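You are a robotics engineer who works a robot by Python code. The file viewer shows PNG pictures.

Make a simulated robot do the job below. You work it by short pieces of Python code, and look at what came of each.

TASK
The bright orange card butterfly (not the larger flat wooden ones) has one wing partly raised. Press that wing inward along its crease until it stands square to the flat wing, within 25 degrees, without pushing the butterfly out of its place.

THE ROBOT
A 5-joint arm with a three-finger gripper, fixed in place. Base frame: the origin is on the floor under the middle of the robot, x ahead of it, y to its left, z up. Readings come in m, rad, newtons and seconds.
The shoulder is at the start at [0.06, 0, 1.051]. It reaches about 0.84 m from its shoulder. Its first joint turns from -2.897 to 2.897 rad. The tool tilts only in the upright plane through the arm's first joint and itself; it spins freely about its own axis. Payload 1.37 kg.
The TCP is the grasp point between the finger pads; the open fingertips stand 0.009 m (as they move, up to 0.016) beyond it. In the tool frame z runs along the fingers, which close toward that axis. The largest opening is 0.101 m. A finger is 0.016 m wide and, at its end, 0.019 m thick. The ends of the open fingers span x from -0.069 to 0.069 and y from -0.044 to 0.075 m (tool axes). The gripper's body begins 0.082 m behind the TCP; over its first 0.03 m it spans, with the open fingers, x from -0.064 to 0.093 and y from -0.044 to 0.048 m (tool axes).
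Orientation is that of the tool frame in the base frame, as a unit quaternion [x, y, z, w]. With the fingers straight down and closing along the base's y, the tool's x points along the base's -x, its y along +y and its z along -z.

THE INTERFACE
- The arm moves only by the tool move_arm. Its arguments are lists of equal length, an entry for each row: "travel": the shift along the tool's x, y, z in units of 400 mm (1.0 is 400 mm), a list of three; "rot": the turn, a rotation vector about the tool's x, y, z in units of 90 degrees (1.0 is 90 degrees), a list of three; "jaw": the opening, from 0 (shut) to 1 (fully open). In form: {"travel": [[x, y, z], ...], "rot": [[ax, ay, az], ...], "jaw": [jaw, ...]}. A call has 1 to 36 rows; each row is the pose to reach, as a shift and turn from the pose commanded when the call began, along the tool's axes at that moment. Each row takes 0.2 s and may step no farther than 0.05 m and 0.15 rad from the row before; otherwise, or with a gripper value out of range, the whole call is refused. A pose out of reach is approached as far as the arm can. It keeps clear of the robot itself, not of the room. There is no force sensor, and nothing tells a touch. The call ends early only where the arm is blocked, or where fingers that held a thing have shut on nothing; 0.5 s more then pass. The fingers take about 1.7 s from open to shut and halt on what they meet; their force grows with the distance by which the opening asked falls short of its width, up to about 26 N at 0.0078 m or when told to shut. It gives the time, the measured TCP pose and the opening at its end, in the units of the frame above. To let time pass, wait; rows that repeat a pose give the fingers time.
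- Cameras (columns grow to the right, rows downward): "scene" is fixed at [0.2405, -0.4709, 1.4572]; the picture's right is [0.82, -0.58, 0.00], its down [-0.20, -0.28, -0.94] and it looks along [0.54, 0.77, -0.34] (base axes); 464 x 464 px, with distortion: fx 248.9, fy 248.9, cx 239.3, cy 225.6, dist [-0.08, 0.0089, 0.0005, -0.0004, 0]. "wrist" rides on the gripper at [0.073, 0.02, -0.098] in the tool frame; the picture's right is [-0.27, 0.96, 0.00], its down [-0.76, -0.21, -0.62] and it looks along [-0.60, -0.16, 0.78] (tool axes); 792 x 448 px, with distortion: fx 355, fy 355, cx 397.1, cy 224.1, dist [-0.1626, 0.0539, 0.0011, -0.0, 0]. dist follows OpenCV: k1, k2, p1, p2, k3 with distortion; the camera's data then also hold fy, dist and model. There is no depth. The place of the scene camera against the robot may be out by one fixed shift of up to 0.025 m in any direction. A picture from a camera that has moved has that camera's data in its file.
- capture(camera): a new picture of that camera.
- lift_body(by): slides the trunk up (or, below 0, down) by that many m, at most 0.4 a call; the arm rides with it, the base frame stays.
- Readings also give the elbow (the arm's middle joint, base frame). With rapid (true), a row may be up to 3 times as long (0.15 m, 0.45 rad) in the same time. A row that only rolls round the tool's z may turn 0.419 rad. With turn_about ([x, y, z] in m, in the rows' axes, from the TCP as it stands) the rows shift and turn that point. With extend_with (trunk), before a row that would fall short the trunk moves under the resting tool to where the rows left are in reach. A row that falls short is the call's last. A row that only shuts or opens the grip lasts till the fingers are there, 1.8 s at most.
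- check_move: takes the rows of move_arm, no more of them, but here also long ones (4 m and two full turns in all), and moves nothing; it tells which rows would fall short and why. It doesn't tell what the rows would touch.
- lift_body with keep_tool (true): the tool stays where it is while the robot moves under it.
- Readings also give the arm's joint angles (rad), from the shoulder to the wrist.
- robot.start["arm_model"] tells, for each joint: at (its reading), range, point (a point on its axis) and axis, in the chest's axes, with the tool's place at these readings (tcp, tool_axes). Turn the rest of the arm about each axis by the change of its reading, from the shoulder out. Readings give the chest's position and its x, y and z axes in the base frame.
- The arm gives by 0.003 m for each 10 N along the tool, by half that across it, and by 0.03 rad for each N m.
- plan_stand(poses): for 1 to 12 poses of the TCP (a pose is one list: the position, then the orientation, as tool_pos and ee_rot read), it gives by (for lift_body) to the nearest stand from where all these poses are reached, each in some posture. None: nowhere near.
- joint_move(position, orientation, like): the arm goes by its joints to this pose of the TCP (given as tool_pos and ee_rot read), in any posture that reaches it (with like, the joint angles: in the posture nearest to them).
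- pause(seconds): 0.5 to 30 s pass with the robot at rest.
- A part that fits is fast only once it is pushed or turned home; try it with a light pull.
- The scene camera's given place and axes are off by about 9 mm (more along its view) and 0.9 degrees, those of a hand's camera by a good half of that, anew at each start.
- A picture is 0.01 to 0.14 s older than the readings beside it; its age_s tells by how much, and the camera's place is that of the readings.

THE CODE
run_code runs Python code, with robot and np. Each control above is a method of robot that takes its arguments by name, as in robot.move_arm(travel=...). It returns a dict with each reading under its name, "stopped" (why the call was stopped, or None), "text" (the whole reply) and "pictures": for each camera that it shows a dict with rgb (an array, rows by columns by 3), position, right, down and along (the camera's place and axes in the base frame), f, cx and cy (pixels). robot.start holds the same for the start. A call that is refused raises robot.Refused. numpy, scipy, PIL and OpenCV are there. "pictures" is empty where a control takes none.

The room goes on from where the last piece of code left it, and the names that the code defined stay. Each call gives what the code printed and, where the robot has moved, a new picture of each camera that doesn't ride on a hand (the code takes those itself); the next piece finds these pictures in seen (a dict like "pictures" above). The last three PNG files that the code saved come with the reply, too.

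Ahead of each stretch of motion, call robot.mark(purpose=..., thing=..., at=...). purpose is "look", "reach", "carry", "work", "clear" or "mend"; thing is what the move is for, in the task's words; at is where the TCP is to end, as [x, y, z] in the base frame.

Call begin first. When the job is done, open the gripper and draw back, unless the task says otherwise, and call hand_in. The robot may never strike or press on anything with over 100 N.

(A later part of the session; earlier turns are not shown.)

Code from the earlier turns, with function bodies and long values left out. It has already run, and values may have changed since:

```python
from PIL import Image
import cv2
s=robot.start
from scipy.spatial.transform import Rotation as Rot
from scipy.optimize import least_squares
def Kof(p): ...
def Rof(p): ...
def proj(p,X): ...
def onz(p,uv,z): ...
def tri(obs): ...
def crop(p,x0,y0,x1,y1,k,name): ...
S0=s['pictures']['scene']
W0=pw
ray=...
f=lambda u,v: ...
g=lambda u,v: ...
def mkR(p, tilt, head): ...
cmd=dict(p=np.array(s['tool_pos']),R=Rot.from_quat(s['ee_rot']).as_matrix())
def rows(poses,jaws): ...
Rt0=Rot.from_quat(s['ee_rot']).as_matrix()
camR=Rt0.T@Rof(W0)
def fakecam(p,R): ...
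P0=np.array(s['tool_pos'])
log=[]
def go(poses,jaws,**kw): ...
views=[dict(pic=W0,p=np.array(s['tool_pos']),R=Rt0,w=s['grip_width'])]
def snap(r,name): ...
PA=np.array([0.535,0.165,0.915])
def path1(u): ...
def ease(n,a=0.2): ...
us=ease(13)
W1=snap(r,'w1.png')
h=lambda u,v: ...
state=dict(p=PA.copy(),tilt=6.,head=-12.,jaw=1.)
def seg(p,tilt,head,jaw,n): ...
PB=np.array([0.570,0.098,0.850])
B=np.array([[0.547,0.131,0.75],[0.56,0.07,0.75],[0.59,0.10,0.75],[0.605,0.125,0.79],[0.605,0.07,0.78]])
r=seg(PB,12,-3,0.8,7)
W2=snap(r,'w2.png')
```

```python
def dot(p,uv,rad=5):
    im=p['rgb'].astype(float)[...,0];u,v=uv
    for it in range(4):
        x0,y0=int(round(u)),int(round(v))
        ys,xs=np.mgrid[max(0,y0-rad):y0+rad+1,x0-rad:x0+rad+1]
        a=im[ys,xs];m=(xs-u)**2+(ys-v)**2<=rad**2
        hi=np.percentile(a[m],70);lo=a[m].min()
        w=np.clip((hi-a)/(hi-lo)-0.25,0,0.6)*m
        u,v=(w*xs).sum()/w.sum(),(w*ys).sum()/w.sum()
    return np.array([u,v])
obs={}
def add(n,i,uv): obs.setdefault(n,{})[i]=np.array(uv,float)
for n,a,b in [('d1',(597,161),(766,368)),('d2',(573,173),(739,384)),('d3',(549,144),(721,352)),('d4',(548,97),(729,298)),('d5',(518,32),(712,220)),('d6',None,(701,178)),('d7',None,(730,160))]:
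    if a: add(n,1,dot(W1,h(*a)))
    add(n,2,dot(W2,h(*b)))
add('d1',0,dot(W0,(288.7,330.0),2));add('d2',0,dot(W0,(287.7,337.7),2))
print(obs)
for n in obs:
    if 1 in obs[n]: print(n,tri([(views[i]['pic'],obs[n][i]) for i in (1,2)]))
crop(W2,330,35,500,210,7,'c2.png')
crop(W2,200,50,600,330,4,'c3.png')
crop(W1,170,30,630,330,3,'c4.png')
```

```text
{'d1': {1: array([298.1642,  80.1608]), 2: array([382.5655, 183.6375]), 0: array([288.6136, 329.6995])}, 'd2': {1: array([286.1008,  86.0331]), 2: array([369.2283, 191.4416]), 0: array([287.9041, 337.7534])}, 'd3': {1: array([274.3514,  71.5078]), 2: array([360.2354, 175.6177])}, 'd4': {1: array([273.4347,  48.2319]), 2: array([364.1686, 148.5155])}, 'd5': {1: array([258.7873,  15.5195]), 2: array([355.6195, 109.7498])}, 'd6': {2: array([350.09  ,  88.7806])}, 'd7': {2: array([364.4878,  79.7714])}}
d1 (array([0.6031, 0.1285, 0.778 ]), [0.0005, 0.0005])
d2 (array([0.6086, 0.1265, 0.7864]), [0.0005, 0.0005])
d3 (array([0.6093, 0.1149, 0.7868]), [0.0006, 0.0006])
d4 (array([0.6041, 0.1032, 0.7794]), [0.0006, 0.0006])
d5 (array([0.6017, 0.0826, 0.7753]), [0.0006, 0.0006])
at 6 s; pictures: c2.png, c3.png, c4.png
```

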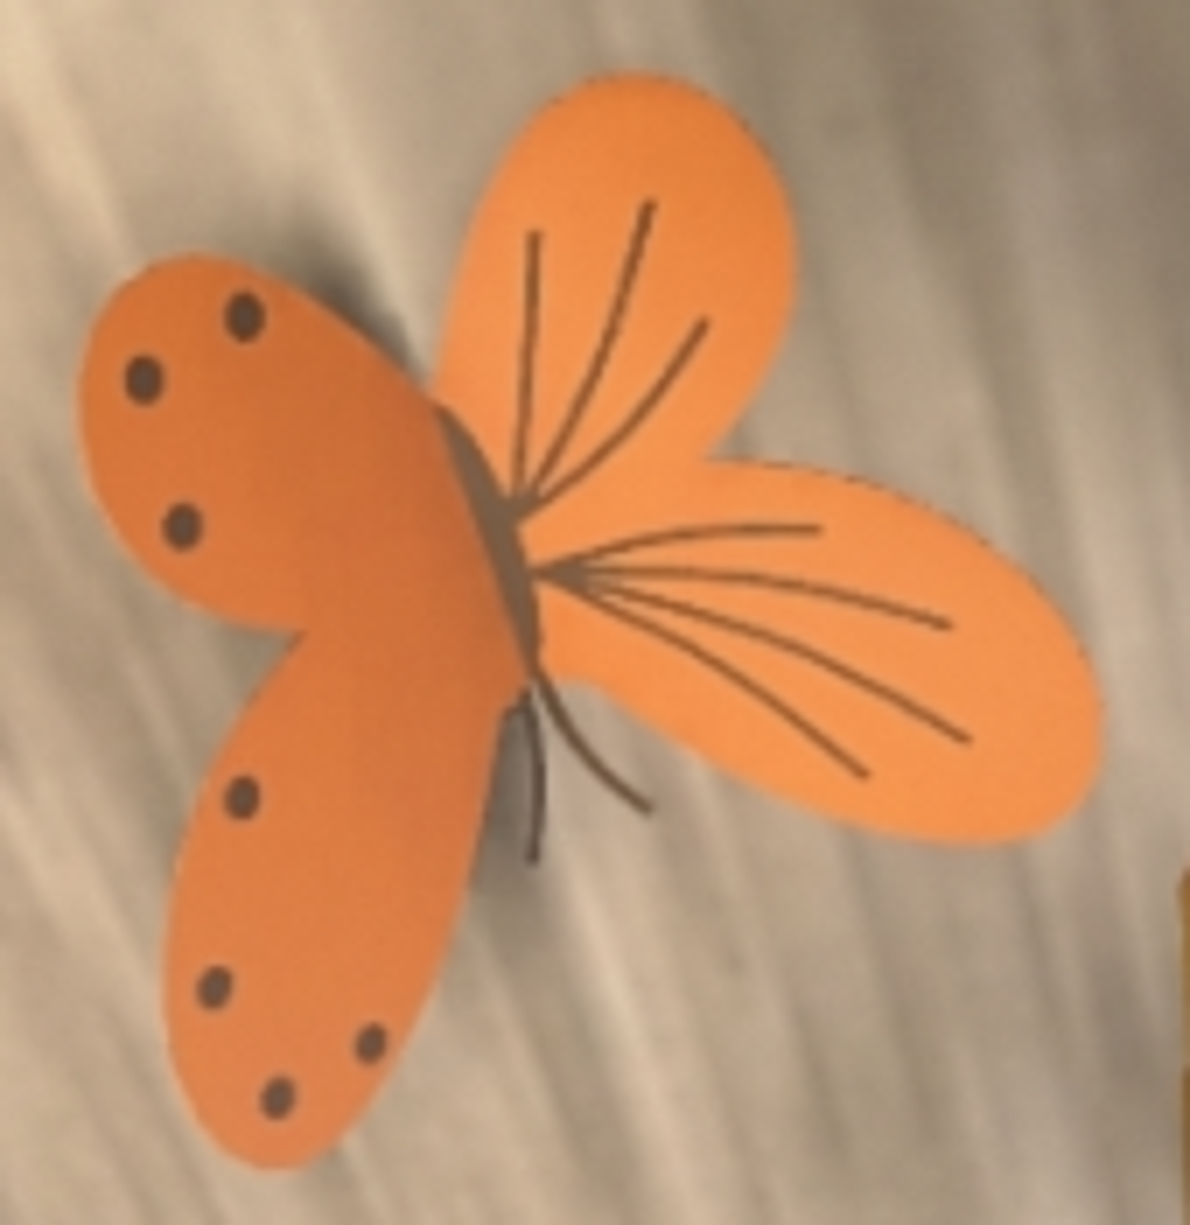

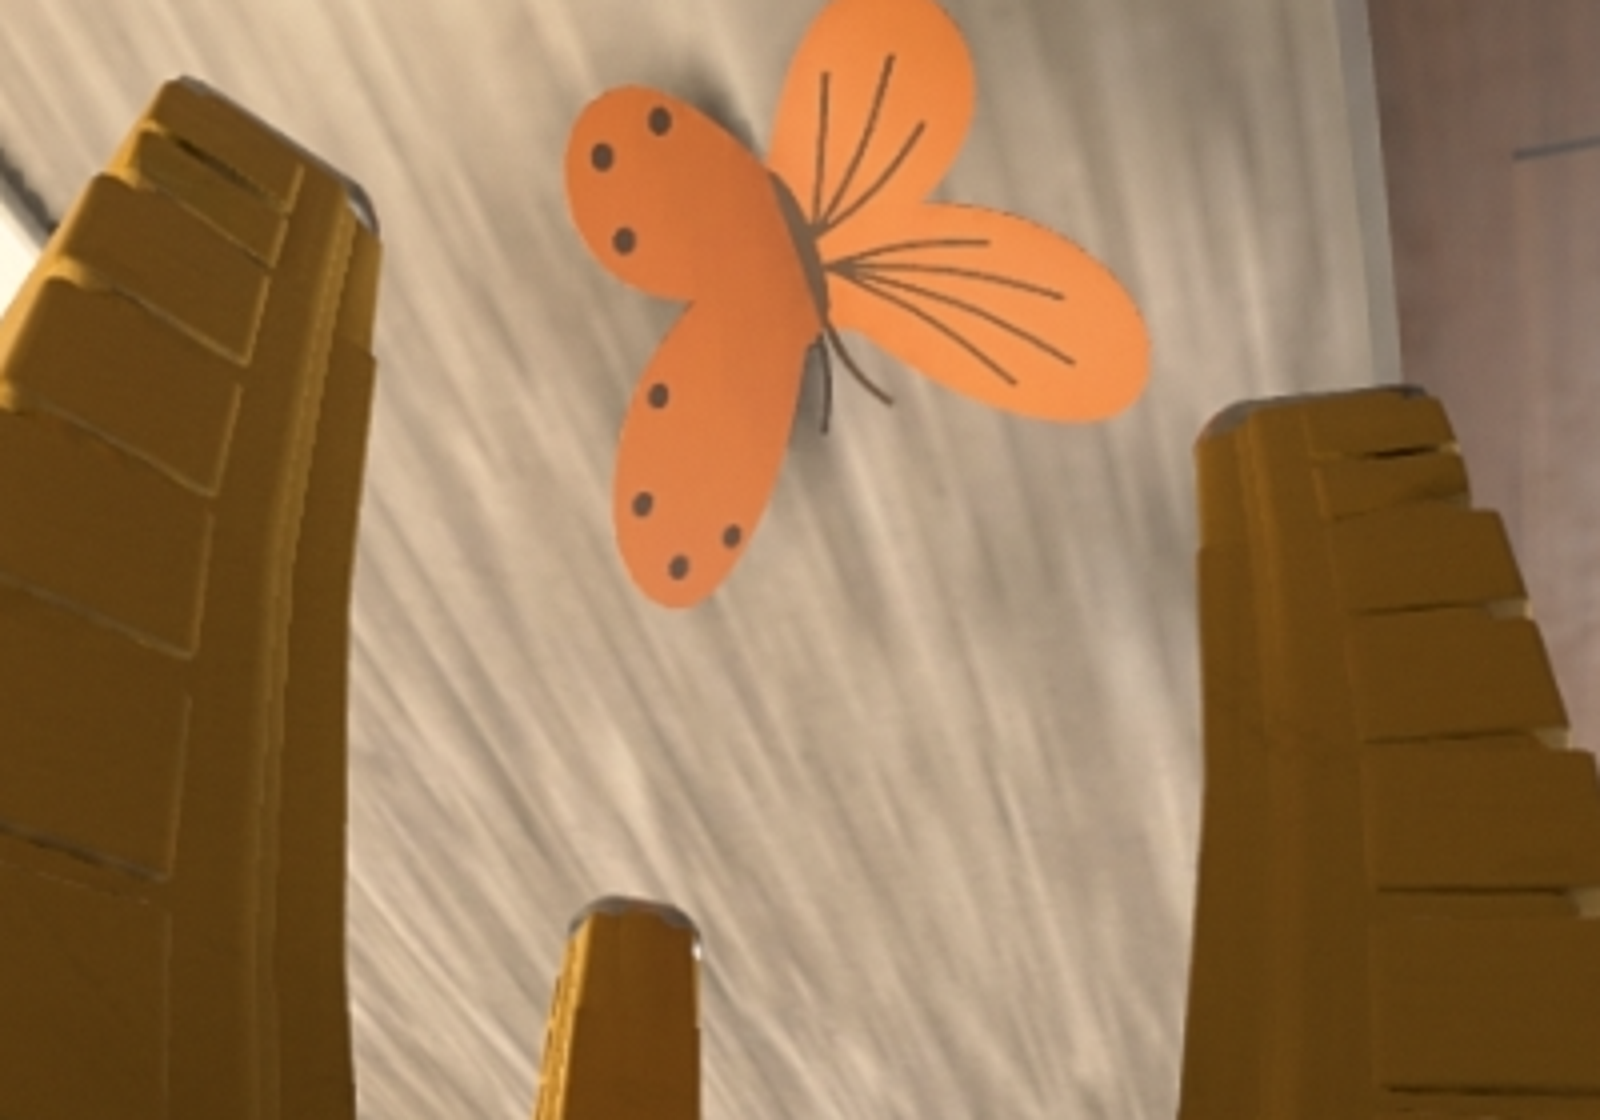

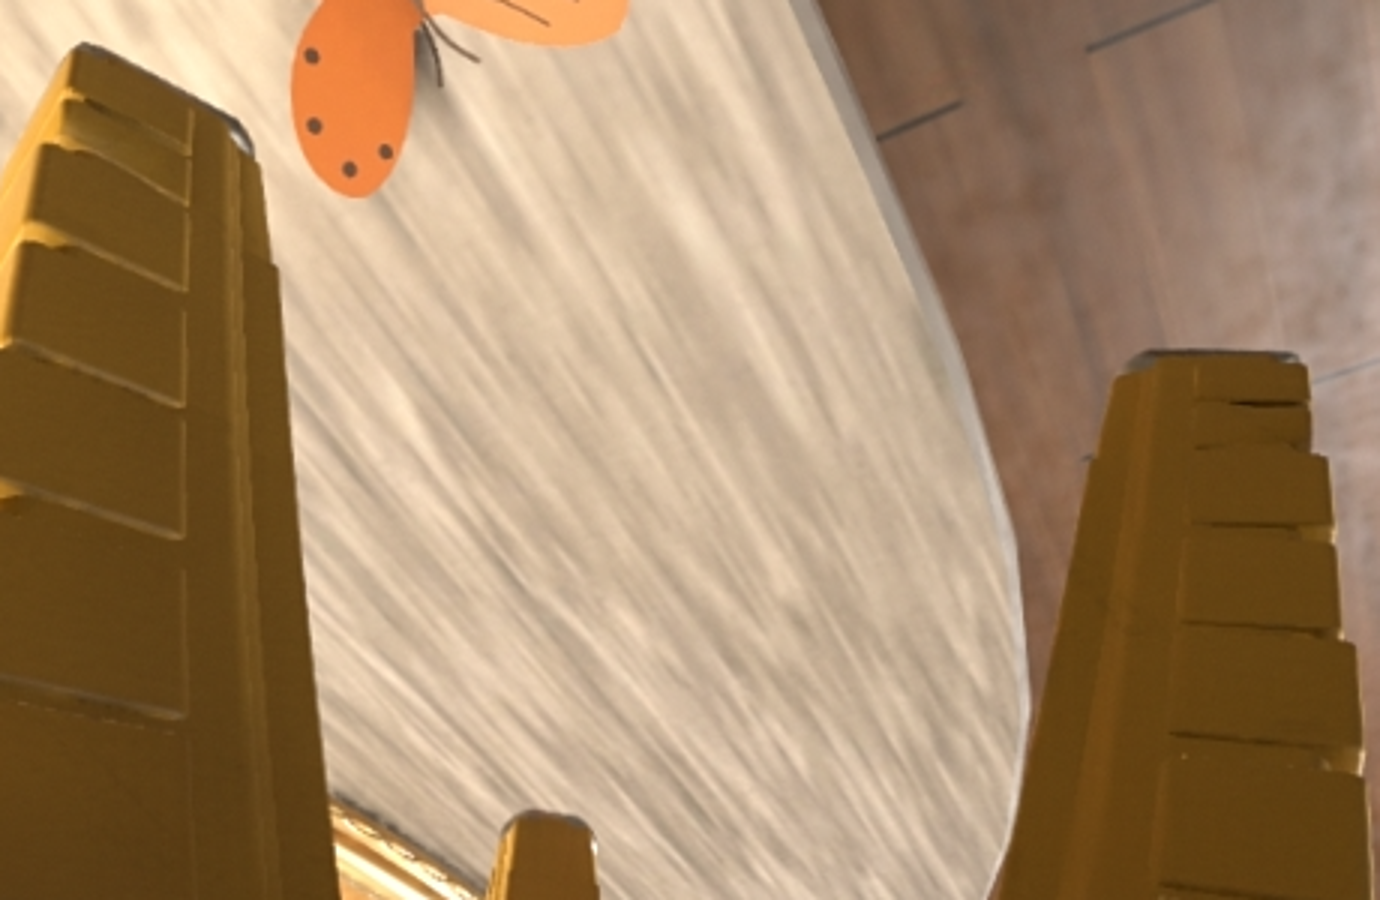

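```python
def cc(x0,y0,k): return lambda u,v:(x0+(u+.5)/k-.5,y0+(v+.5)/k-.5)
a1=cc(230,0,8);a2=cc(330,35,7)
for n,a,b in [('v1',(862,49),(822,529)),('v2',(1013,119),(951,626)),('v3',(1067,241),(971,742)),('v4',(987,306),(870,776)),('a1',(801,404),(652,811)),('a2',(695,472),(532,863)),('notchR',(386,233),(306,632)),('tail',(494,24),(435,403))]:
    add(n,1,a1(*a));add(n,2,a2(*b))
for n,b in [('v5',(535,231)),('v6',(651,200)),('v7',(706,319)),('notchF',(703,459)),('head',(533,682))]: add(n,2,a2(*b))
for n,a,b in [('cdot',(191,136),(285,210)),('cc1',(286,141),(393,239)),('cc2',(167,306),(221,352)),
  ('f1',(1064,94),(1157,179)),('f2',(1152,59),(1253,161)),('f3',(1244,20),(1355,142)),('f4',(1350,270),(1392,403)),('f5',(1430,244),(1476,393))]:
    add(n,1,h(*a));add(n,2,h(*b))
for n in obs:
    if 1 in obs[n]: print(n,tri([(views[i]['pic'],obs[n][i]) for i in (1,2)]))
for q in [(446,37),(453,78),(603,44),(602,84),(601,121),(54,84),(80,117),(108,150),(461,116),(473,181),(477,208)]: print('W0',q,onz(W0,q,0))
for q in [(1064,94),(1152,59),(1244,20),(1350,270),(1430,244),(981,130),(1523,214),(1275,296)]: print('W1',q,onz(W1,h(*q),0))
for v in views: print(v['R'].T@(v['pic']['position']-v['p']),Rot.from_matrix(camR.T@v['R'].T@Rof(v['pic'])).as_rotvec())
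Image.fromarray(np.clip((W0['rgb']/255.)**0.6*255,0,255).astype(np.uint8)).resize((1584,896),Image.BICUBIC).save('w0.png')
```

```text
d1 (array([0.6031, 0.1285, 0.778 ]), [0.0005, 0.0005])
d2 (array([0.6086, 0.1265, 0.7864]), [0.0005, 0.0005])
d3 (array([0.6093, 0.1149, 0.7868]), [0.0006, 0.0006])
d4 (array([0.6041, 0.1032, 0.7794]), [0.0006, 0.0006])
d5 (array([0.6017, 0.0826, 0.7753]), [0.0006, 0.0006])
v1 (array([0.5605, 0.1027, 0.7555]), [0.0006, 0.0006])
v2 (array([0.5525, 0.1133, 0.7552]), [0.0005, 0.0005])
v3 (array([0.5531, 0.1236, 0.7558]), [0.0007, 0.0007])
v4 (array([0.5619, 0.1251, 0.7557]), [0.0007, 0.0007])
a1 (array([0.5808, 0.1248, 0.7555]), [0.0007, 0.0007])
a2 (array([0.5907, 0.1247, 0.7605]), [0.0005, 0.0005])
notchR (array([0.5979, 0.0951, 0.7706]), [0.0007, 0.0007])
tail (array([0.5876, 0.0863, 0.7528]), [0.0004, 0.0004])
cdot (array([0.752 , 0.0427, 0.7603]), [0.0005, 0.0005])
cc1 (array([0.7164, 0.0643, 0.7608]), [0.0006, 0.0006])
cc2 (array([0.8452, 0.0826, 0.7598]), [0.0005, 0.0005])
f1 (array([0.3534, 0.4446, 0.0198]), [0.0005, 0.0005])
f2 (array([ 0.2295,  0.4539, -0.0035]), [0.0008, 0.0008])
f3 (array([0.1122, 0.4505, 0.0018]), [0.0006, 0.0006])
f4 (array([0.0011, 0.8754, 0.0226]), [0.0001, 0.0001])
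f5 (array([-0.1236,  0.8886,  0.0067]), [0.0004, 0.0004])
W0 (446, 37) [0.4667 0.4417 0.    ]
W0 (453, 78) [0.5838 0.4388 0.    ]
W0 (603, 44) [0.5833 0.8808 0.    ]
W0 (602, 84) [0.7026 0.8823 0.    ]
W0 (601, 121) [0.8263 0.8849 0.    ]
W0 (54, 84) [ 0.232  -0.7552  0.    ]
W0 (80, 117) [ 0.3417 -0.7618  0.    ]
W0 (108, 150) [ 0.4712 -0.7562  0.    ]
W0 (461, 116) [0.7054 0.4411 0.    ]
W0 (473, 181) [0.9486 0.4427 0.    ]
W0 (477, 208) [1.0672 0.441  0.    ]
W1 (1064, 94) [0.3511 0.4519 0.    ]
W1 (1152, 59) [0.2311 0.453  0.    ]
W1 (1244, 20) [0.112  0.4514 0.    ]
W1 (1350, 270) [-0.0103  0.8934  0.    ]
W1 (1430, 244) [-0.1281  0.8938  0.    ]
W1 (981, 130) [0.4702 0.454  0.    ]
W1 (1523, 214) [-0.2469  0.8945  0.    ]
W1 (1275, 296) [0.1086 0.8961 0.    ]
[ 0.0724  0.0184 -0.0973] [ 0. -0.  0.]
[ 0.0727  0.0188 -0.0975] [-0.0016  0.     -0.0007]
[ 0.0739  0.0204 -0.0978] [ 0.0004 -0.0008  0.0015]
at 6 s; pictures: w0.png
```

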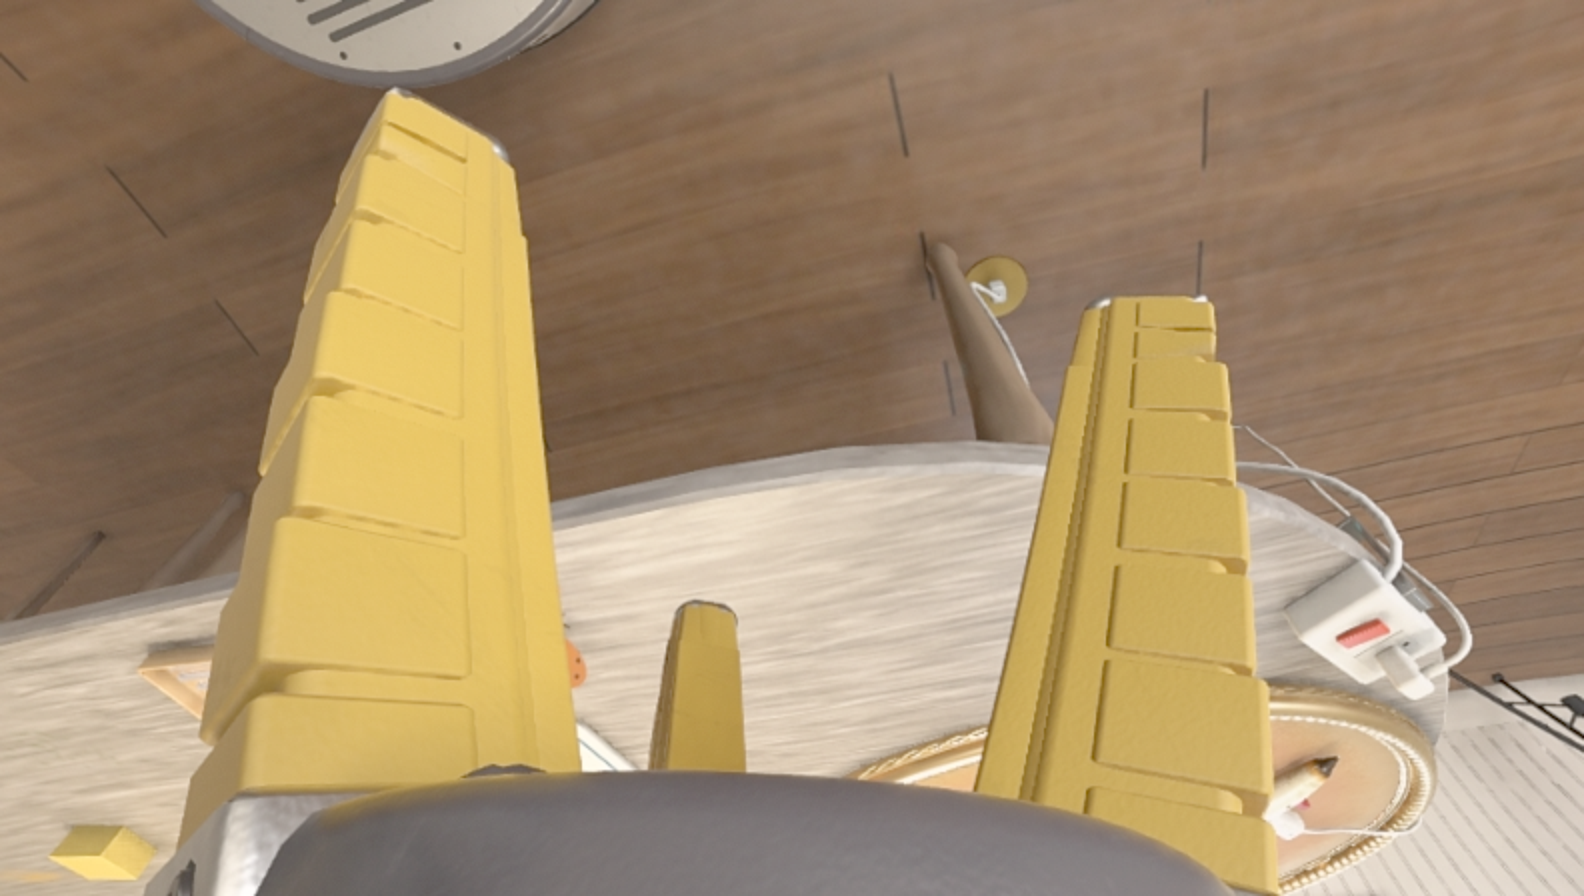

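```python
add('f6',0,h(891,73));add('f6',1,h(981,130))
add('f7',1,h(1275,296));add('f7',2,h(1313,413))
camP=np.array([0.073,0.02,-0.098])
def BA(names,idx,sp=0.0005,sr=0.001,show=True):
    X0=np.array([tri([(views[i]['pic'],uv) for i,uv in obs[n].items() if i in idx])[0] for n in names])
    nv=len(idx)
    def cams(x):
        out={}
        for k,i in enumerate(idx):
            v=views[i];q=dict(v['pic']);e=x[6+6*k:12+6*k]
            q['position']=v['pic']['position']+v['R']@x[:3]+e[:3]
            M=Rot.from_rotvec(e[3:]).as_matrix()@Rof(v['pic'])@Rot.from_rotvec(x[3:6]).as_matrix()
            q['right'],q['down'],q['along']=M.T;out[i]=q
        return out
    def res(x):
        C=cams(x);X=x[7+6*nv:].reshape(-1,3);zf=x[6+6*nv]
        r=[x[:3]/0.0035,x[3:6]/0.006,(x[6:6+6*nv].reshape(-1,6)/np.array([sp]*3+[sr]*3)).ravel()]
        for n,P in zip(names,X):
            sg=0.25 if n[0]=='d' else (1.0 if n[0]=='f' or n in('tail','head') else 0.5)
            for i,uv in obs[n].items():
                if i in idx: r.append((proj(C[i],P)[0]-uv)/sg)
            if n[0]=='f': r.append([P[2]/0.002])
            if n[0]=='v': r.append([(P[2]-zf)/0.0002])
        return np.concatenate(r)
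    x0=np.r_[np.zeros(6+6*nv),0.755,X0.ravel()]
    o=least_squares(res,x0,x_scale=0.001,loss='soft_l1',f_scale=2)
    sd=np.sqrt(np.diag(np.linalg.inv(o.jac.T@o.jac)))
    P=dict(zip(names,o.x[7+6*nv:].reshape(-1,3)))
    if show:
        print('cost',o.cost,'dP',o.x[:3],sd[:3],'dR',o.x[3:6],sd[3:6],'zf',o.x[6+6*nv],sd[6+6*nv]);print(o.x[6:6+6*nv].reshape(-1,6))
        for n in P: print(n,P[n])
    return o.x,cams(o.x),P
names=[n for n in obs if len(obs[n])>1]
x,C,P=BA(names,[0,1,2])
for v,c in zip(views,[P0,PA,PB]): print(v['pic']['position']-v['R']@camP-c, v['p']-c)
```

```text
cost 3.376172087664191 dP [0.003  0.0042 0.0006] [0.0026 0.0018 0.0032] dR [0.0029 0.0045 0.0019] [0.0032 0.0038 0.0044] zf 0.7518873214551249 0.003325911614762665
[[ 0.0001  0.0001  0.      0.0001 -0.0001  0.0002]
 [-0.0003 -0.0002 -0.0001 -0.0003  0.0002 -0.0002]
 [ 0.0002  0.0001  0.0001  0.0002 -0.0001  0.0001]]
d1 [0.5981 0.1265 0.7747]
d2 [0.6037 0.1245 0.7831]
d3 [0.6044 0.1128 0.7836]
d4 [0.5992 0.101  0.7761]
d5 [0.5967 0.0803 0.7721]
v1 [0.5552 0.1006 0.7519]
v2 [0.5471 0.1111 0.7519]
v3 [0.5478 0.1218 0.7519]
v4 [0.5567 0.1233 0.7519]
a1 [0.5757 0.1228 0.7519]
a2 [0.5856 0.1227 0.757 ]
notchR [0.5929 0.0928 0.7672]
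tail [0.5826 0.084  0.7492]
cdot [0.7464 0.0404 0.7576]
cc1 [0.7111 0.0619 0.7579]
cc2 [0.8399 0.0804 0.7563]
f1 [0.3401 0.4487 0.    ]
f2 [ 0.2204  0.4486 -0.0001]
f3 [ 0.1011  0.4474 -0.    ]
f4 [-0.022   0.8912  0.    ]
f5 [-0.1396  0.8912 -0.    ]
f6 [0.4594 0.4503 0.    ]
f7 [0.0969 0.8934 0.    ]
[ 0.0006 -0.0016 -0.0007] [0. 0. 0.]
[ 0.0003 -0.0024 -0.001 ] [-0.0009 -0.0024 -0.0006]
[-0.0009 -0.001  -0.0019] [-0.0005 -0.0001 -0.0016]
at 6 s; pictures: none, as the robot has not moved
```

```python
def crop2(p,x0,y0,x1,y1,k,name,gam=1):
    a=p['rgb'][y0:y1,x0:x1]/255.
    Image.fromarray((a**gam*255).astype(np.uint8)).resize(((x1-x0)*k,(y1-y0)*k),Image.BICUBIC).save(name)
crop2(W0,150,30,290,180,8,'fa.png')
crop2(W0,510,135,640,285,8,'fb.png')
crop2(W0,310,285,400,395,10,'fc.png')
```

```text
at 6 s; pictures: fa.png, fb.png, fc.png
```

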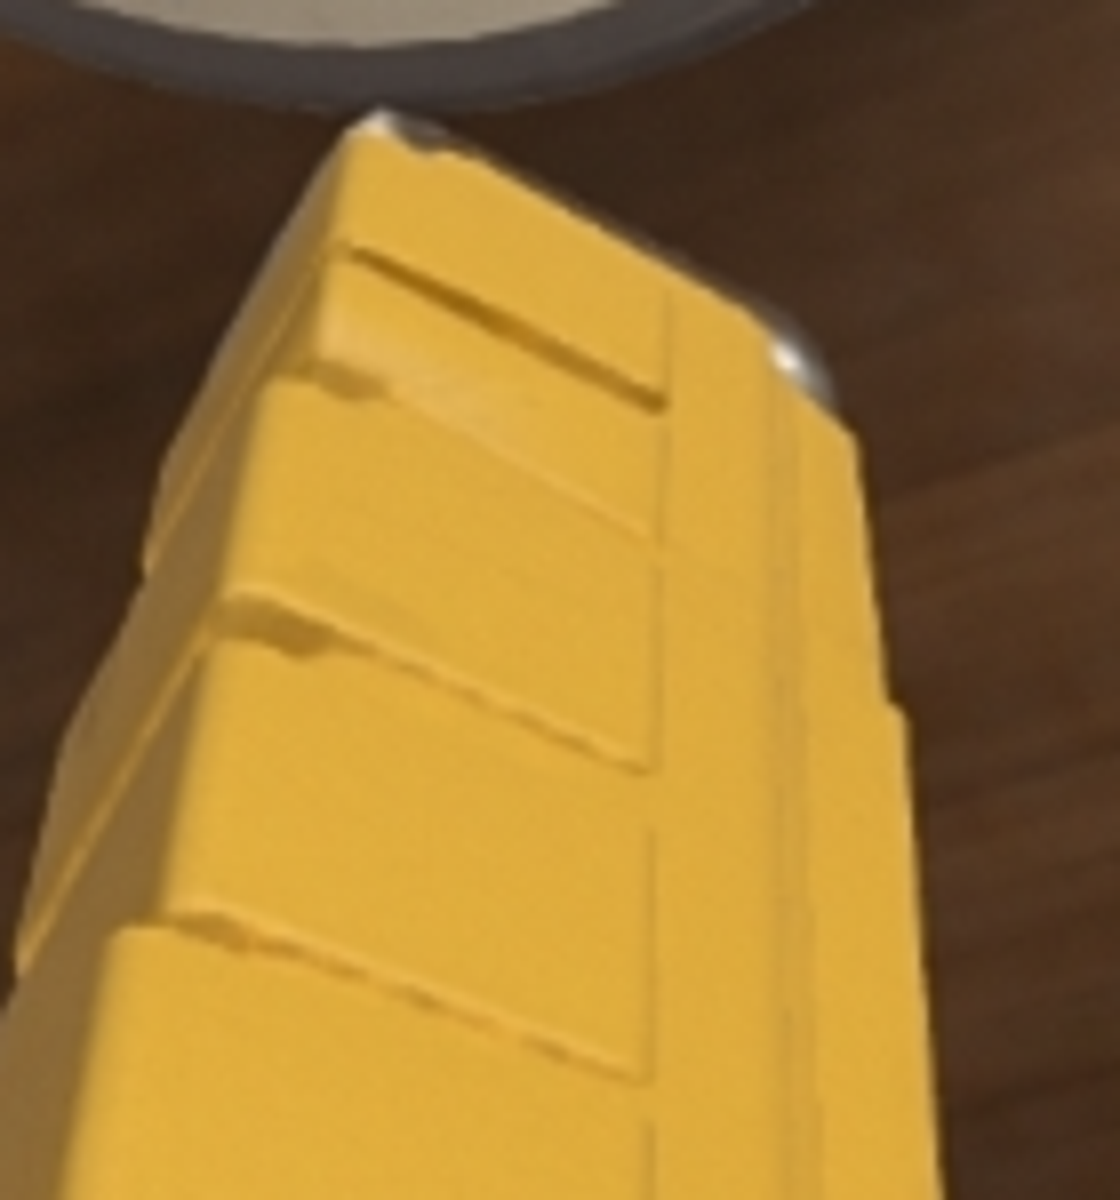

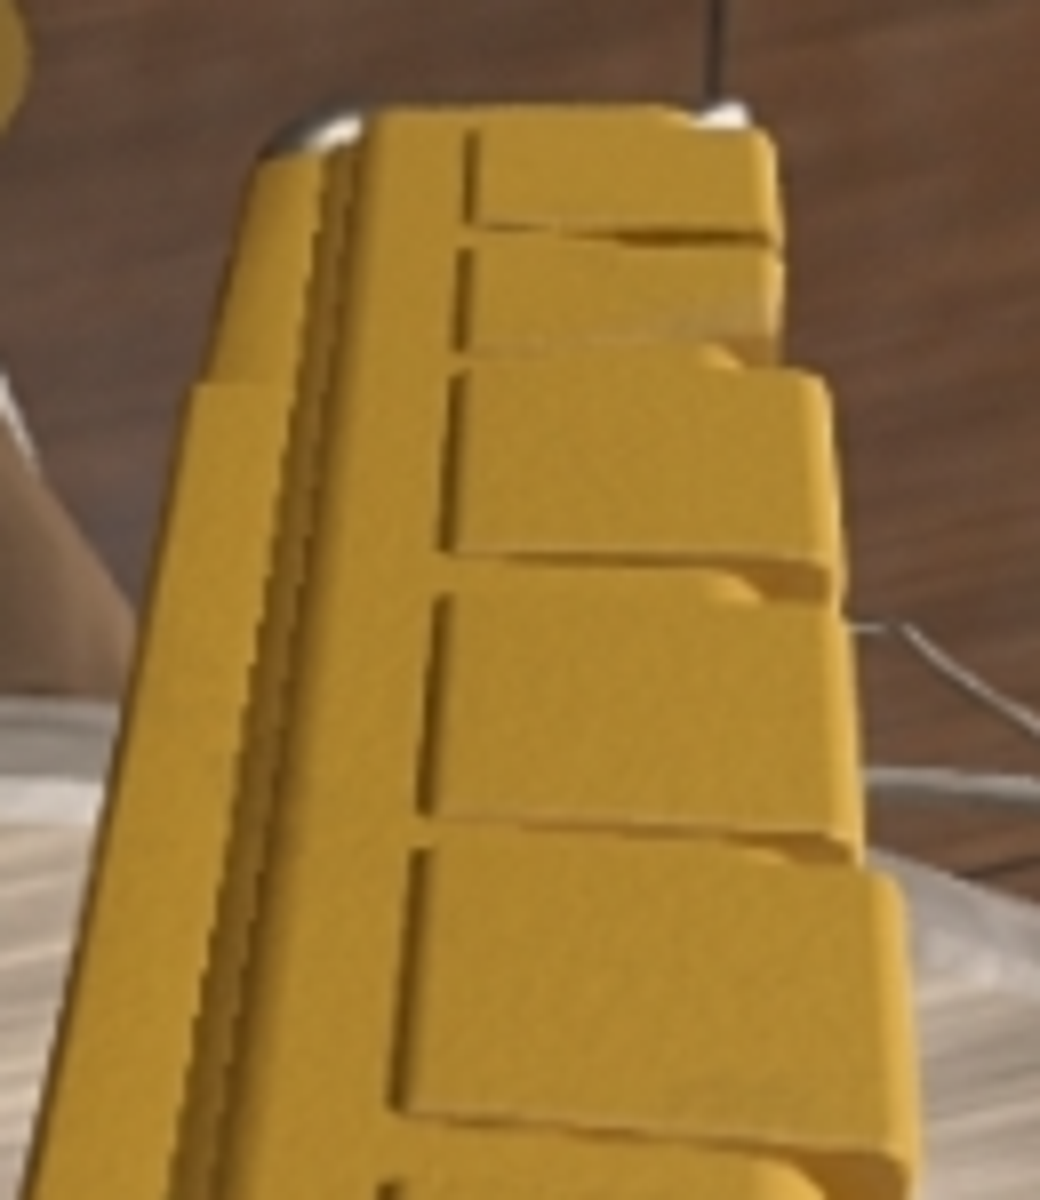

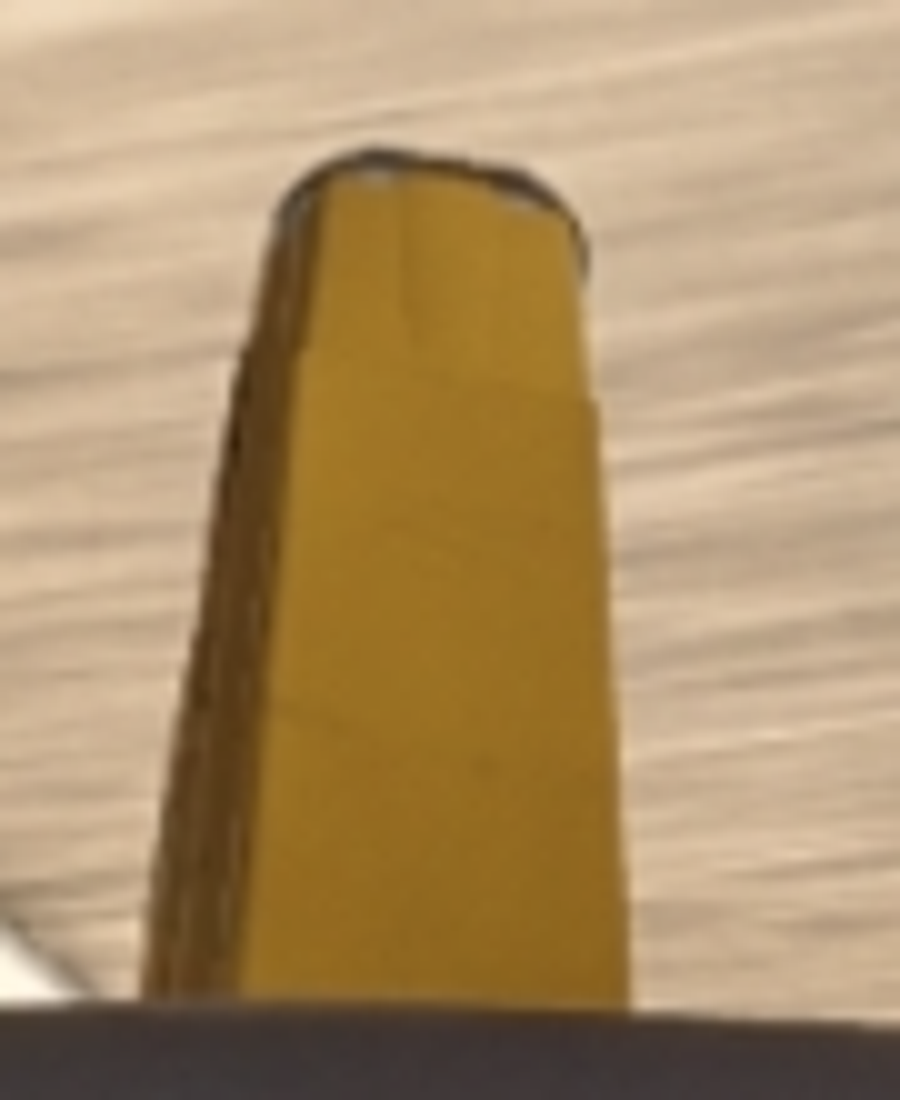

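```python
fa=cc(150,30,8);fb=cc(510,135,8);fc=cc(310,285,10)
FO={'step':[(-30,1,fa(905,712)),(90,-1,fb(192,384)),(210,1,fc(300,352)),(210,-1,fc(597,402))],
'pad':[(-30,1,fa(856,437)),(90,-1,fb(258,163)),(210,1,fc(328,180)),(210,-1,fc(566,218))],
'r1':[(-30,1,fa(668,412)),(90,-1,fb(470,226))],
'r2':[(-30,1,fa(662,545)),(90,-1,fb(458,352))],
'r3':[(-30,1,fa(655,775)),(90,-1,fb(446,553))],
'r4':[(-30,1,fa(650,1085)),(90,-1,fb(424,817))],
'out':[(-30,1,fa(352,130)),(90,-1,fb(765,130))]}
camR=Rot.from_matrix([v['R'].T@Rof(v['pic']) for v in views]).mean().as_matrix()
def toolcam(x):
    q=dict(W0);q['position']=camP+x[:3];q['right'],q['down'],q['along']=(camR@Rot.from_rotvec(x[3:6]).as_matrix()).T;return q
def fpt(a,sg,q):
    a=np.radians(a);return np.array([q[0]*np.cos(a)-sg*q[1]*np.sin(a),q[0]*np.sin(a)+sg*q[1]*np.cos(a),q[2]])
def fres(y,prior):
    c=toolcam(y);r=[(y[:3]-prior[:3])/0.003,(y[3:6]-prior[3:6])/0.004]
    for n,q in zip(FO,y[6:].reshape(-1,3)):
        for a,sg,uv in FO[n]: r.append((proj(c,fpt(a,sg,q))[0]-uv)/(0.4 if n=='step' else 0.8))
    return np.concatenate(r)
for prior in (np.zeros(6),x[:6]):
    o=least_squares(fres,np.r_[prior,[0.055,0.008,0]*len(FO)],args=(prior,),x_scale=0.001)
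    print(o.cost,o.x[:6]);print(dict(zip(FO,o.x[6:].reshape(-1,3))))
```

```text
5.2317575475726406 [-0.0016  0.0047 -0.      0.0067  0.0018  0.0021]
{'step': array([ 0.051 ,  0.0065, -0.0062]), 'pad': array([0.0589, 0.0059, 0.0098]), 'r1': array([ 0.0633,  0.0083, -0.0026]), 'r2': array([ 0.0601,  0.0079, -0.0097]), 'r3': array([ 0.0553,  0.0078, -0.021 ]), 'r4': array([ 0.05  ,  0.0077, -0.0331]), 'out': array([0.0775, 0.0071, 0.0017])}
2.7112547474535758 [0.0024 0.0058 0.0006 0.0075 0.004  0.0029]
{'step': array([ 0.0539,  0.0068, -0.0003]), 'pad': array([0.0623, 0.0062, 0.0166]), 'r1': array([0.0669, 0.0088, 0.0034]), 'r2': array([ 0.0635,  0.0082, -0.0039]), 'r3': array([ 0.0585,  0.0081, -0.0157]), 'r4': array([ 0.0529,  0.0078, -0.0285]), 'out': array([0.0818, 0.0076, 0.0077])}
at 6 s; pictures: none, as the robot has not moved
```

```python
crop2(W2,180,55,320,205,8,'fa.png',0.6)
crop2(W2,480,135,610,285,8,'fb.png',0.6)
crop2(W2,310,265,400,385,10,'fc.png',0.7)
```

```text
at 6 s; pictures: fa.png, fb.png, fc.png
```

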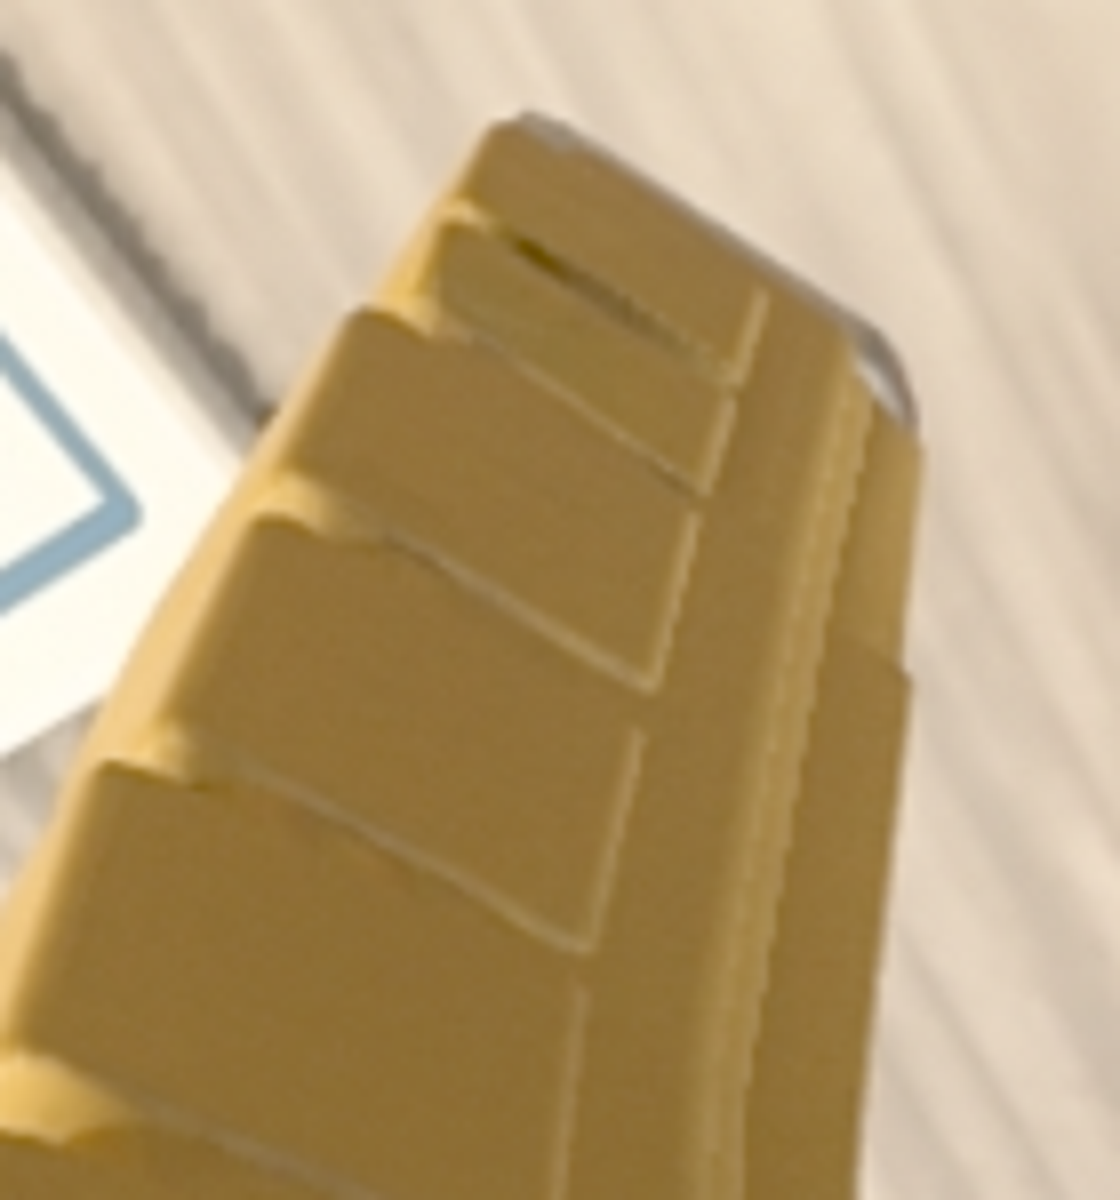

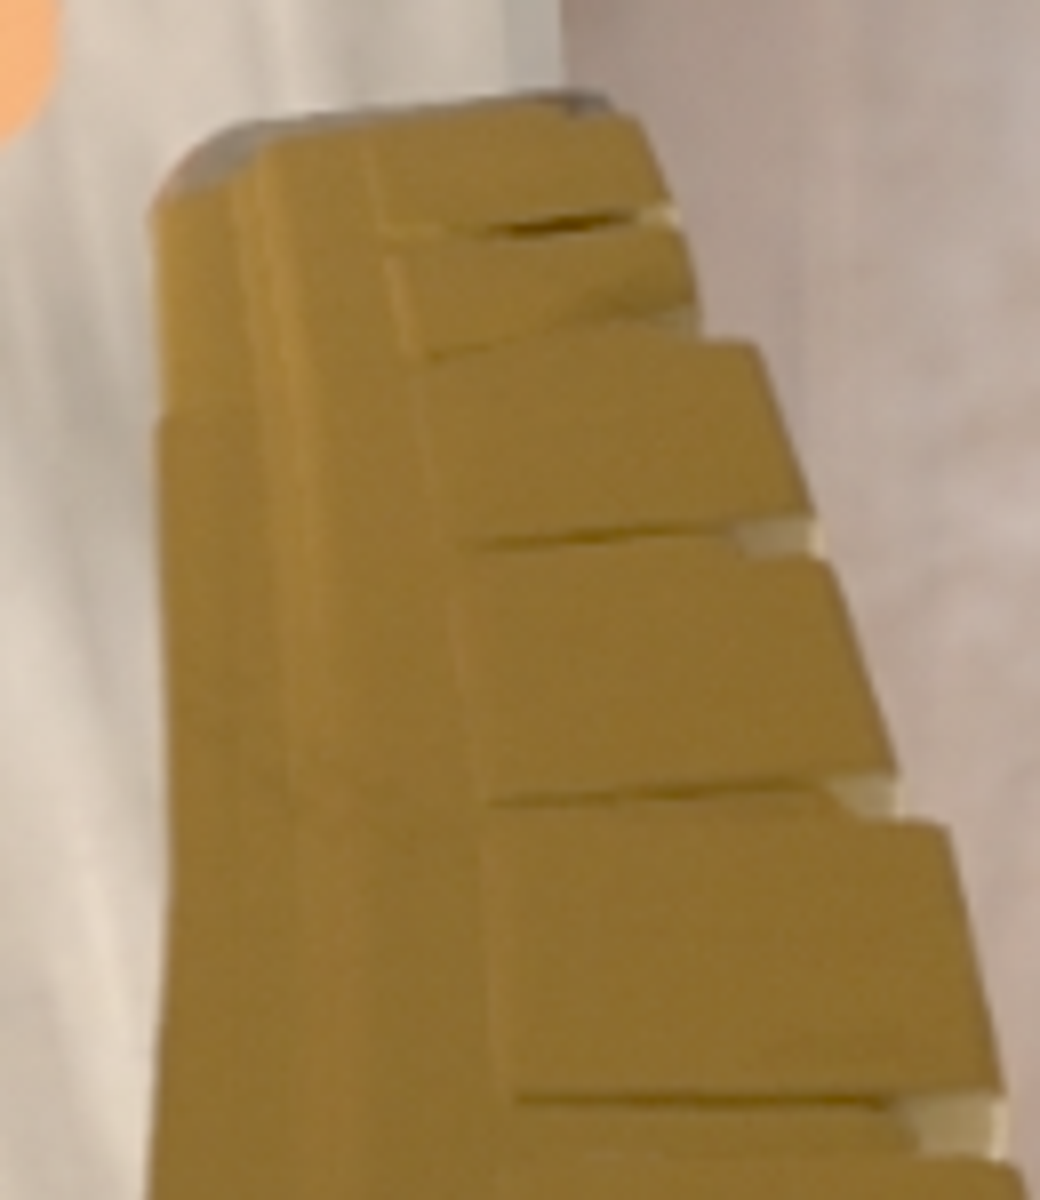

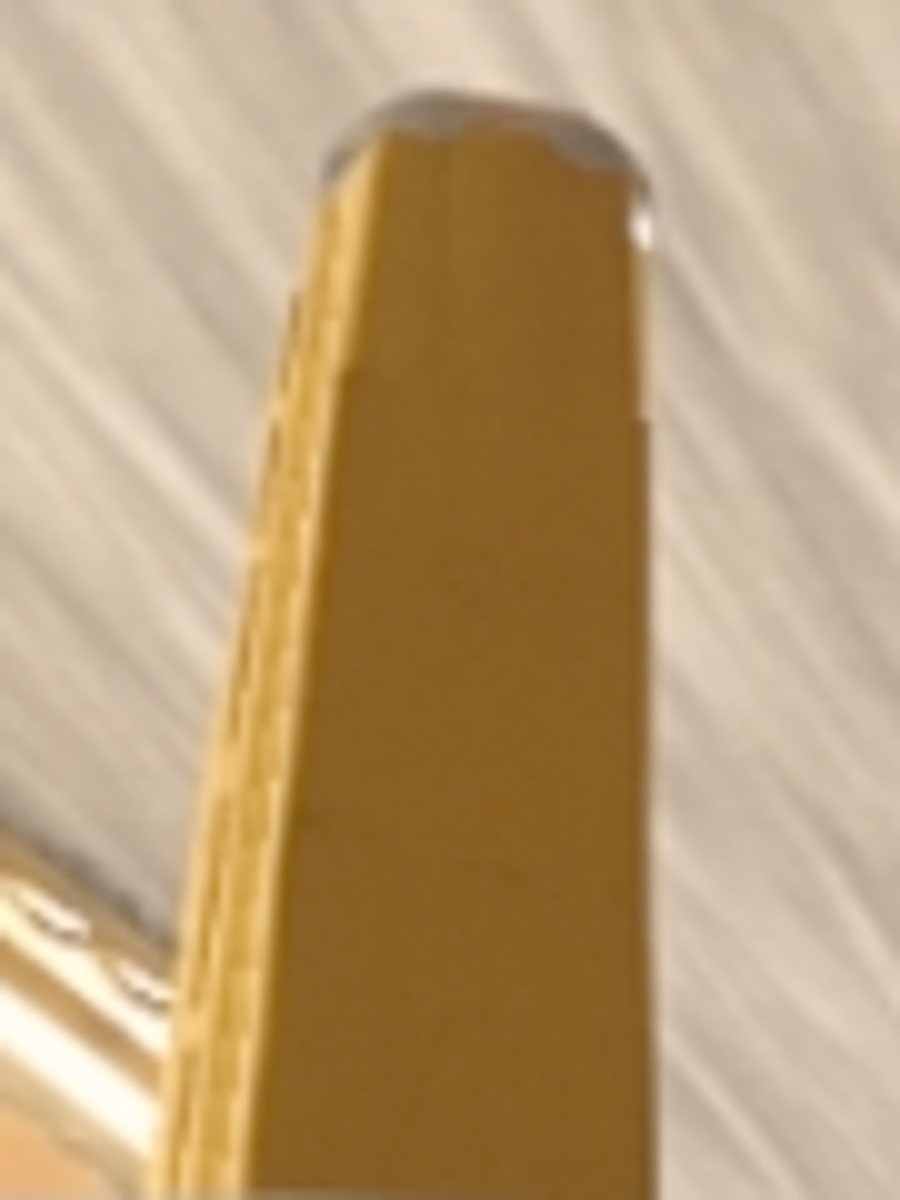

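```python
fa=cc(180,55,8);fb=cc(480,135,8);fc=cc(310,265,10)
FO.update({'step2':[(-30,1,fa(911,680)),(90,-1,fb(155,420)),(210,1,fc(340,370)),(210,-1,fc(650,422))],
'pad2':[(-30,1,fa(921,445)),(90,-1,fb(150,205)),(210,1,fc(385,135)),(210,-1,fc(630,175))],
'r12':[(-30,1,fa(738,386)),(90,-1,fb(388,238))],
'r22':[(-30,1,fa(706,495)),(90,-1,fb(418,360))],
'r32':[(-30,1,fa(655,692)),(90,-1,fb(452,548))],
'r42':[(-30,1,fa(592,952)),(90,-1,fb(482,805))],
'out2':[(-30,1,fa(497,122)),(90,-1,fb(636,115))]})
def fres(y,prior):
    c=toolcam(y);r=[(y[:3]-prior[:3])/0.003,(y[3:6]-prior[3:6])/0.004]
    for n,q in zip(FO,y[6:].reshape(-1,3)):
        for a,sg,uv in FO[n]: r.append((proj(c,fpt(a,sg,q))[0]-uv)/(0.4 if n[0]=='s' else 0.8))
        if n=='pad': r.append([(q[2]-0.008)/0.001])
        if n=='out': r.append([(q[0]-0.0755)/0.001])
    return np.concatenate(r)
o=least_squares(fres,np.r_[x[:6],[0.055,0.008,0]*len(FO)],args=(x[:6],),x_scale=0.001)
print(o.cost,o.x[:6])
for n,q in zip(FO,o.x[6:].reshape(-1,3)):print(n,q)
xf=o.x[:6]
tc=toolcam(xf)
def onx(uv,xx):
    o_,d=ray(tc,uv);return (o_+d*(xx-o_[0])/d[0])[1:]
print('inner edge open',[onx(h(*q),0.007) for q in [(1068,366),(1045,470),(1020,580),(1000,680),(976,788)]])
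print('inner edge .08',[onx(h(*q),0.007) for q in [(999,375),(1002,480),(995,600),(983,700),(967,788)]])
```

```text
9.047437603066706 [-0.0029  0.0043 -0.0002  0.0083  0.0022  0.0026]
step [ 0.0502  0.0064 -0.0077]
pad [0.058  0.0058 0.0081]
r1 [ 0.0622  0.0085 -0.0048]
r2 [ 0.059   0.0081 -0.0117]
r3 [ 0.0543  0.008  -0.0227]
r4 [ 0.0492  0.0078 -0.0346]
out [ 0.076   0.0075 -0.0009]
step2 [ 0.04    0.0063 -0.006 ]
pad2 [0.044  0.0057 0.0111]
r12 [ 0.0509  0.0083 -0.    ]
r22 [ 0.0493  0.0087 -0.0092]
r32 [ 0.047   0.0084 -0.0204]
r42 [ 0.0443  0.0076 -0.0321]
out2 [0.0636 0.0073 0.0067]
inner edge open [array([ 0.05  , -0.0087]), array([ 0.0403, -0.0301]), array([ 0.033 , -0.0467]), array([ 0.0282, -0.0586]), array([ 0.0239, -0.0692])]
inner edge .08 [array([ 0.0397, -0.0071]), array([ 0.0347, -0.0302]), array([ 0.0298, -0.0488]), array([ 0.0261, -0.0605]), array([ 0.0231, -0.0691])]
at 6 s; pictures: none, as the robot has not moved
```

```python
def BA(names,idx,sp=0.0006,sr=0.001,show=True):
    X0=np.array([tri([(views[i]['pic'],uv) for i,uv in obs[n].items() if i in idx])[0] for n in names])
    nv=len(idx)
    def cams(x):
        out={}
        for k,i in enumerate(idx):
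            v=views[i];q=dict(v['pic']);e=x[6+6*k:12+6*k]
            q['position']=0.5*(v['pic']['position']+v['p']+v['R']@camP)+v['R']@x[:3]+e[:3]
            M=Rot.from_rotvec(e[3:]).as_matrix()@Rof(v['pic'])@Rot.from_rotvec(x[3:6]).as_matrix()
            q['right'],q['down'],q['along']=M.T;out[i]=q
        return out
    def res(x):
        C=cams(x);X=x[7+6*nv:].reshape(-1,3);zf=x[6+6*nv]
        r=[(x[:3]-xf[:3])/0.0008,(x[3:6]-xf[3:6])/0.003,(x[6:6+6*nv].reshape(-1,6)/np.array([sp]*3+[sr]*3)).ravel()]
        for n,P in zip(names,X):
            sg=0.25 if n[0]=='d' else (1.0 if n[0]=='f' or n in('tail','head') else 0.5)
            for i,uv in obs[n].items():
                if i in idx: r.append((proj(C[i],P)[0]-uv)/sg)
            if n[0]=='f': r.append([P[2]/0.002])
            if n[0]=='v' or n in('tail','head','notchF'): r.append([(P[2]-zf)/0.0002])
        return np.concatenate(r)
    x0=np.r_[xf,np.zeros(6*nv),0.755,X0.ravel()]
    o=least_squares(res,x0,x_scale=0.001,loss='soft_l1',f_scale=2)
    sd=np.sqrt(np.diag(np.linalg.inv(o.jac.T@o.jac)))
    P=dict(zip(names,o.x[7+6*nv:].reshape(-1,3)))
    if show:
        print('cost',o.cost,'dP',o.x[:3],sd[:3],'dR',o.x[3:6],sd[3:6],'zf',o.x[6+6*nv],sd[6+6*nv]);print(o.x[6:6+6*nv].reshape(-1,6))
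        for n in P:
            if n[0]!='f':print(n,P[n])
    return o.x,cams(o.x),P
x,C,P=BA(names,[0,1,2])
zf=P['v1'][2]
D=np.array([P[n] for n in('d1','d2','d3','d4','d5','notchR')]);m=D.mean(0);nn=np.linalg.svd(D-m)[2][2];nn*=np.sign(nn[2])
print('normal',nn,'angle',np.degrees(np.arccos(nn[2])),'head',np.degrees(np.arctan2(-nn[1],-nn[0])))
T=onz(C[2],obs['tail'][2],zf);H=onz(C[2],obs['head'][2],zf);print(T,H,np.degrees(np.arctan2(*(H-T)[1::-1]))-90,(T-m)@nn,(H-m)@nn)
def ortho(p,O,e1,e2,r1,r2,k=8000):
    a,b=np.meshgrid(np.arange(r1[0],r1[1],1/k),np.arange(r2[1],r2[0],-1/k))
    X=O+a[...,None]*e1+b[...,None]*e2
    uv=proj(p,X.reshape(-1,3)).reshape(a.shape+(2,)).astype(np.float32)
    im=cv2.remap(p['rgb'],uv[...,0],uv[...,1],cv2.INTER_CUBIC)
    im[::80]=im[::80]*0.7;im[:,::80]=im[:,::80]*0.7
    return im
ev=(H-T)/np.linalg.norm(H-T);ex=np.cross(ev,[0,0,1]);O=(T+H)/2;th=np.arctan2((m-O)[2],(m-O)@ex);print(np.degrees(th))
ez=np.array([0,0,1.])
Image.fromarray(np.hstack([ortho(C[2],O,ex,ev,(-0.06,0),(-0.05,0.05)),ortho(C[2],O,ex*np.cos(th)+ez*np.sin(th),ev,(0,0.06),(-0.05,0.05))])).save('o.png')
```

```text
cost 2.9535255910207256 dP [-0.0027  0.0044 -0.0002] [0.0008 0.0007 0.0008] dR [0.0084 0.0033 0.0026] [0.0019 0.002  0.0025] zf 0.7545485641015165 0.0015863889969163084
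[[ 0.      0.0001 -0.0001  0.0001  0.0001  0.0002]
 [-0.0001 -0.0002 -0.0004  0.     -0.     -0.0004]
 [ 0.      0.      0.0005  0.      0.0001  0.0003]]
d1 [0.5973 0.1305 0.7771]
d2 [0.6029 0.1286 0.7855]
d3 [0.6035 0.1169 0.7861]
d4 [0.5983 0.1052 0.7788]
d5 [0.5958 0.0846 0.7749]
v1 [0.5547 0.1049 0.7546]
v2 [0.5467 0.1153 0.7545]
v3 [0.5474 0.1258 0.7546]
v4 [0.5562 0.1273 0.7546]
a1 [0.575  0.1268 0.7546]
a2 [0.5849 0.1267 0.7597]
notchR [0.592  0.0971 0.77  ]
tail [0.581  0.0879 0.7545]
cdot [0.7439 0.0448 0.7606]
cc1 [0.709  0.0662 0.7608]
cc2 [0.8368 0.0843 0.7588]
normal [-0.8186 -0.001   0.5743] angle 54.94664781104821 head 0.07081737439434319
[0.5811 0.0876 0.7546] [0.5812 0.1127 0.7546] -0.15079564001636925 0.0001611869939794512 8.166338902742547e-05
54.77525665215039
at 6 s; pictures: o.png
```

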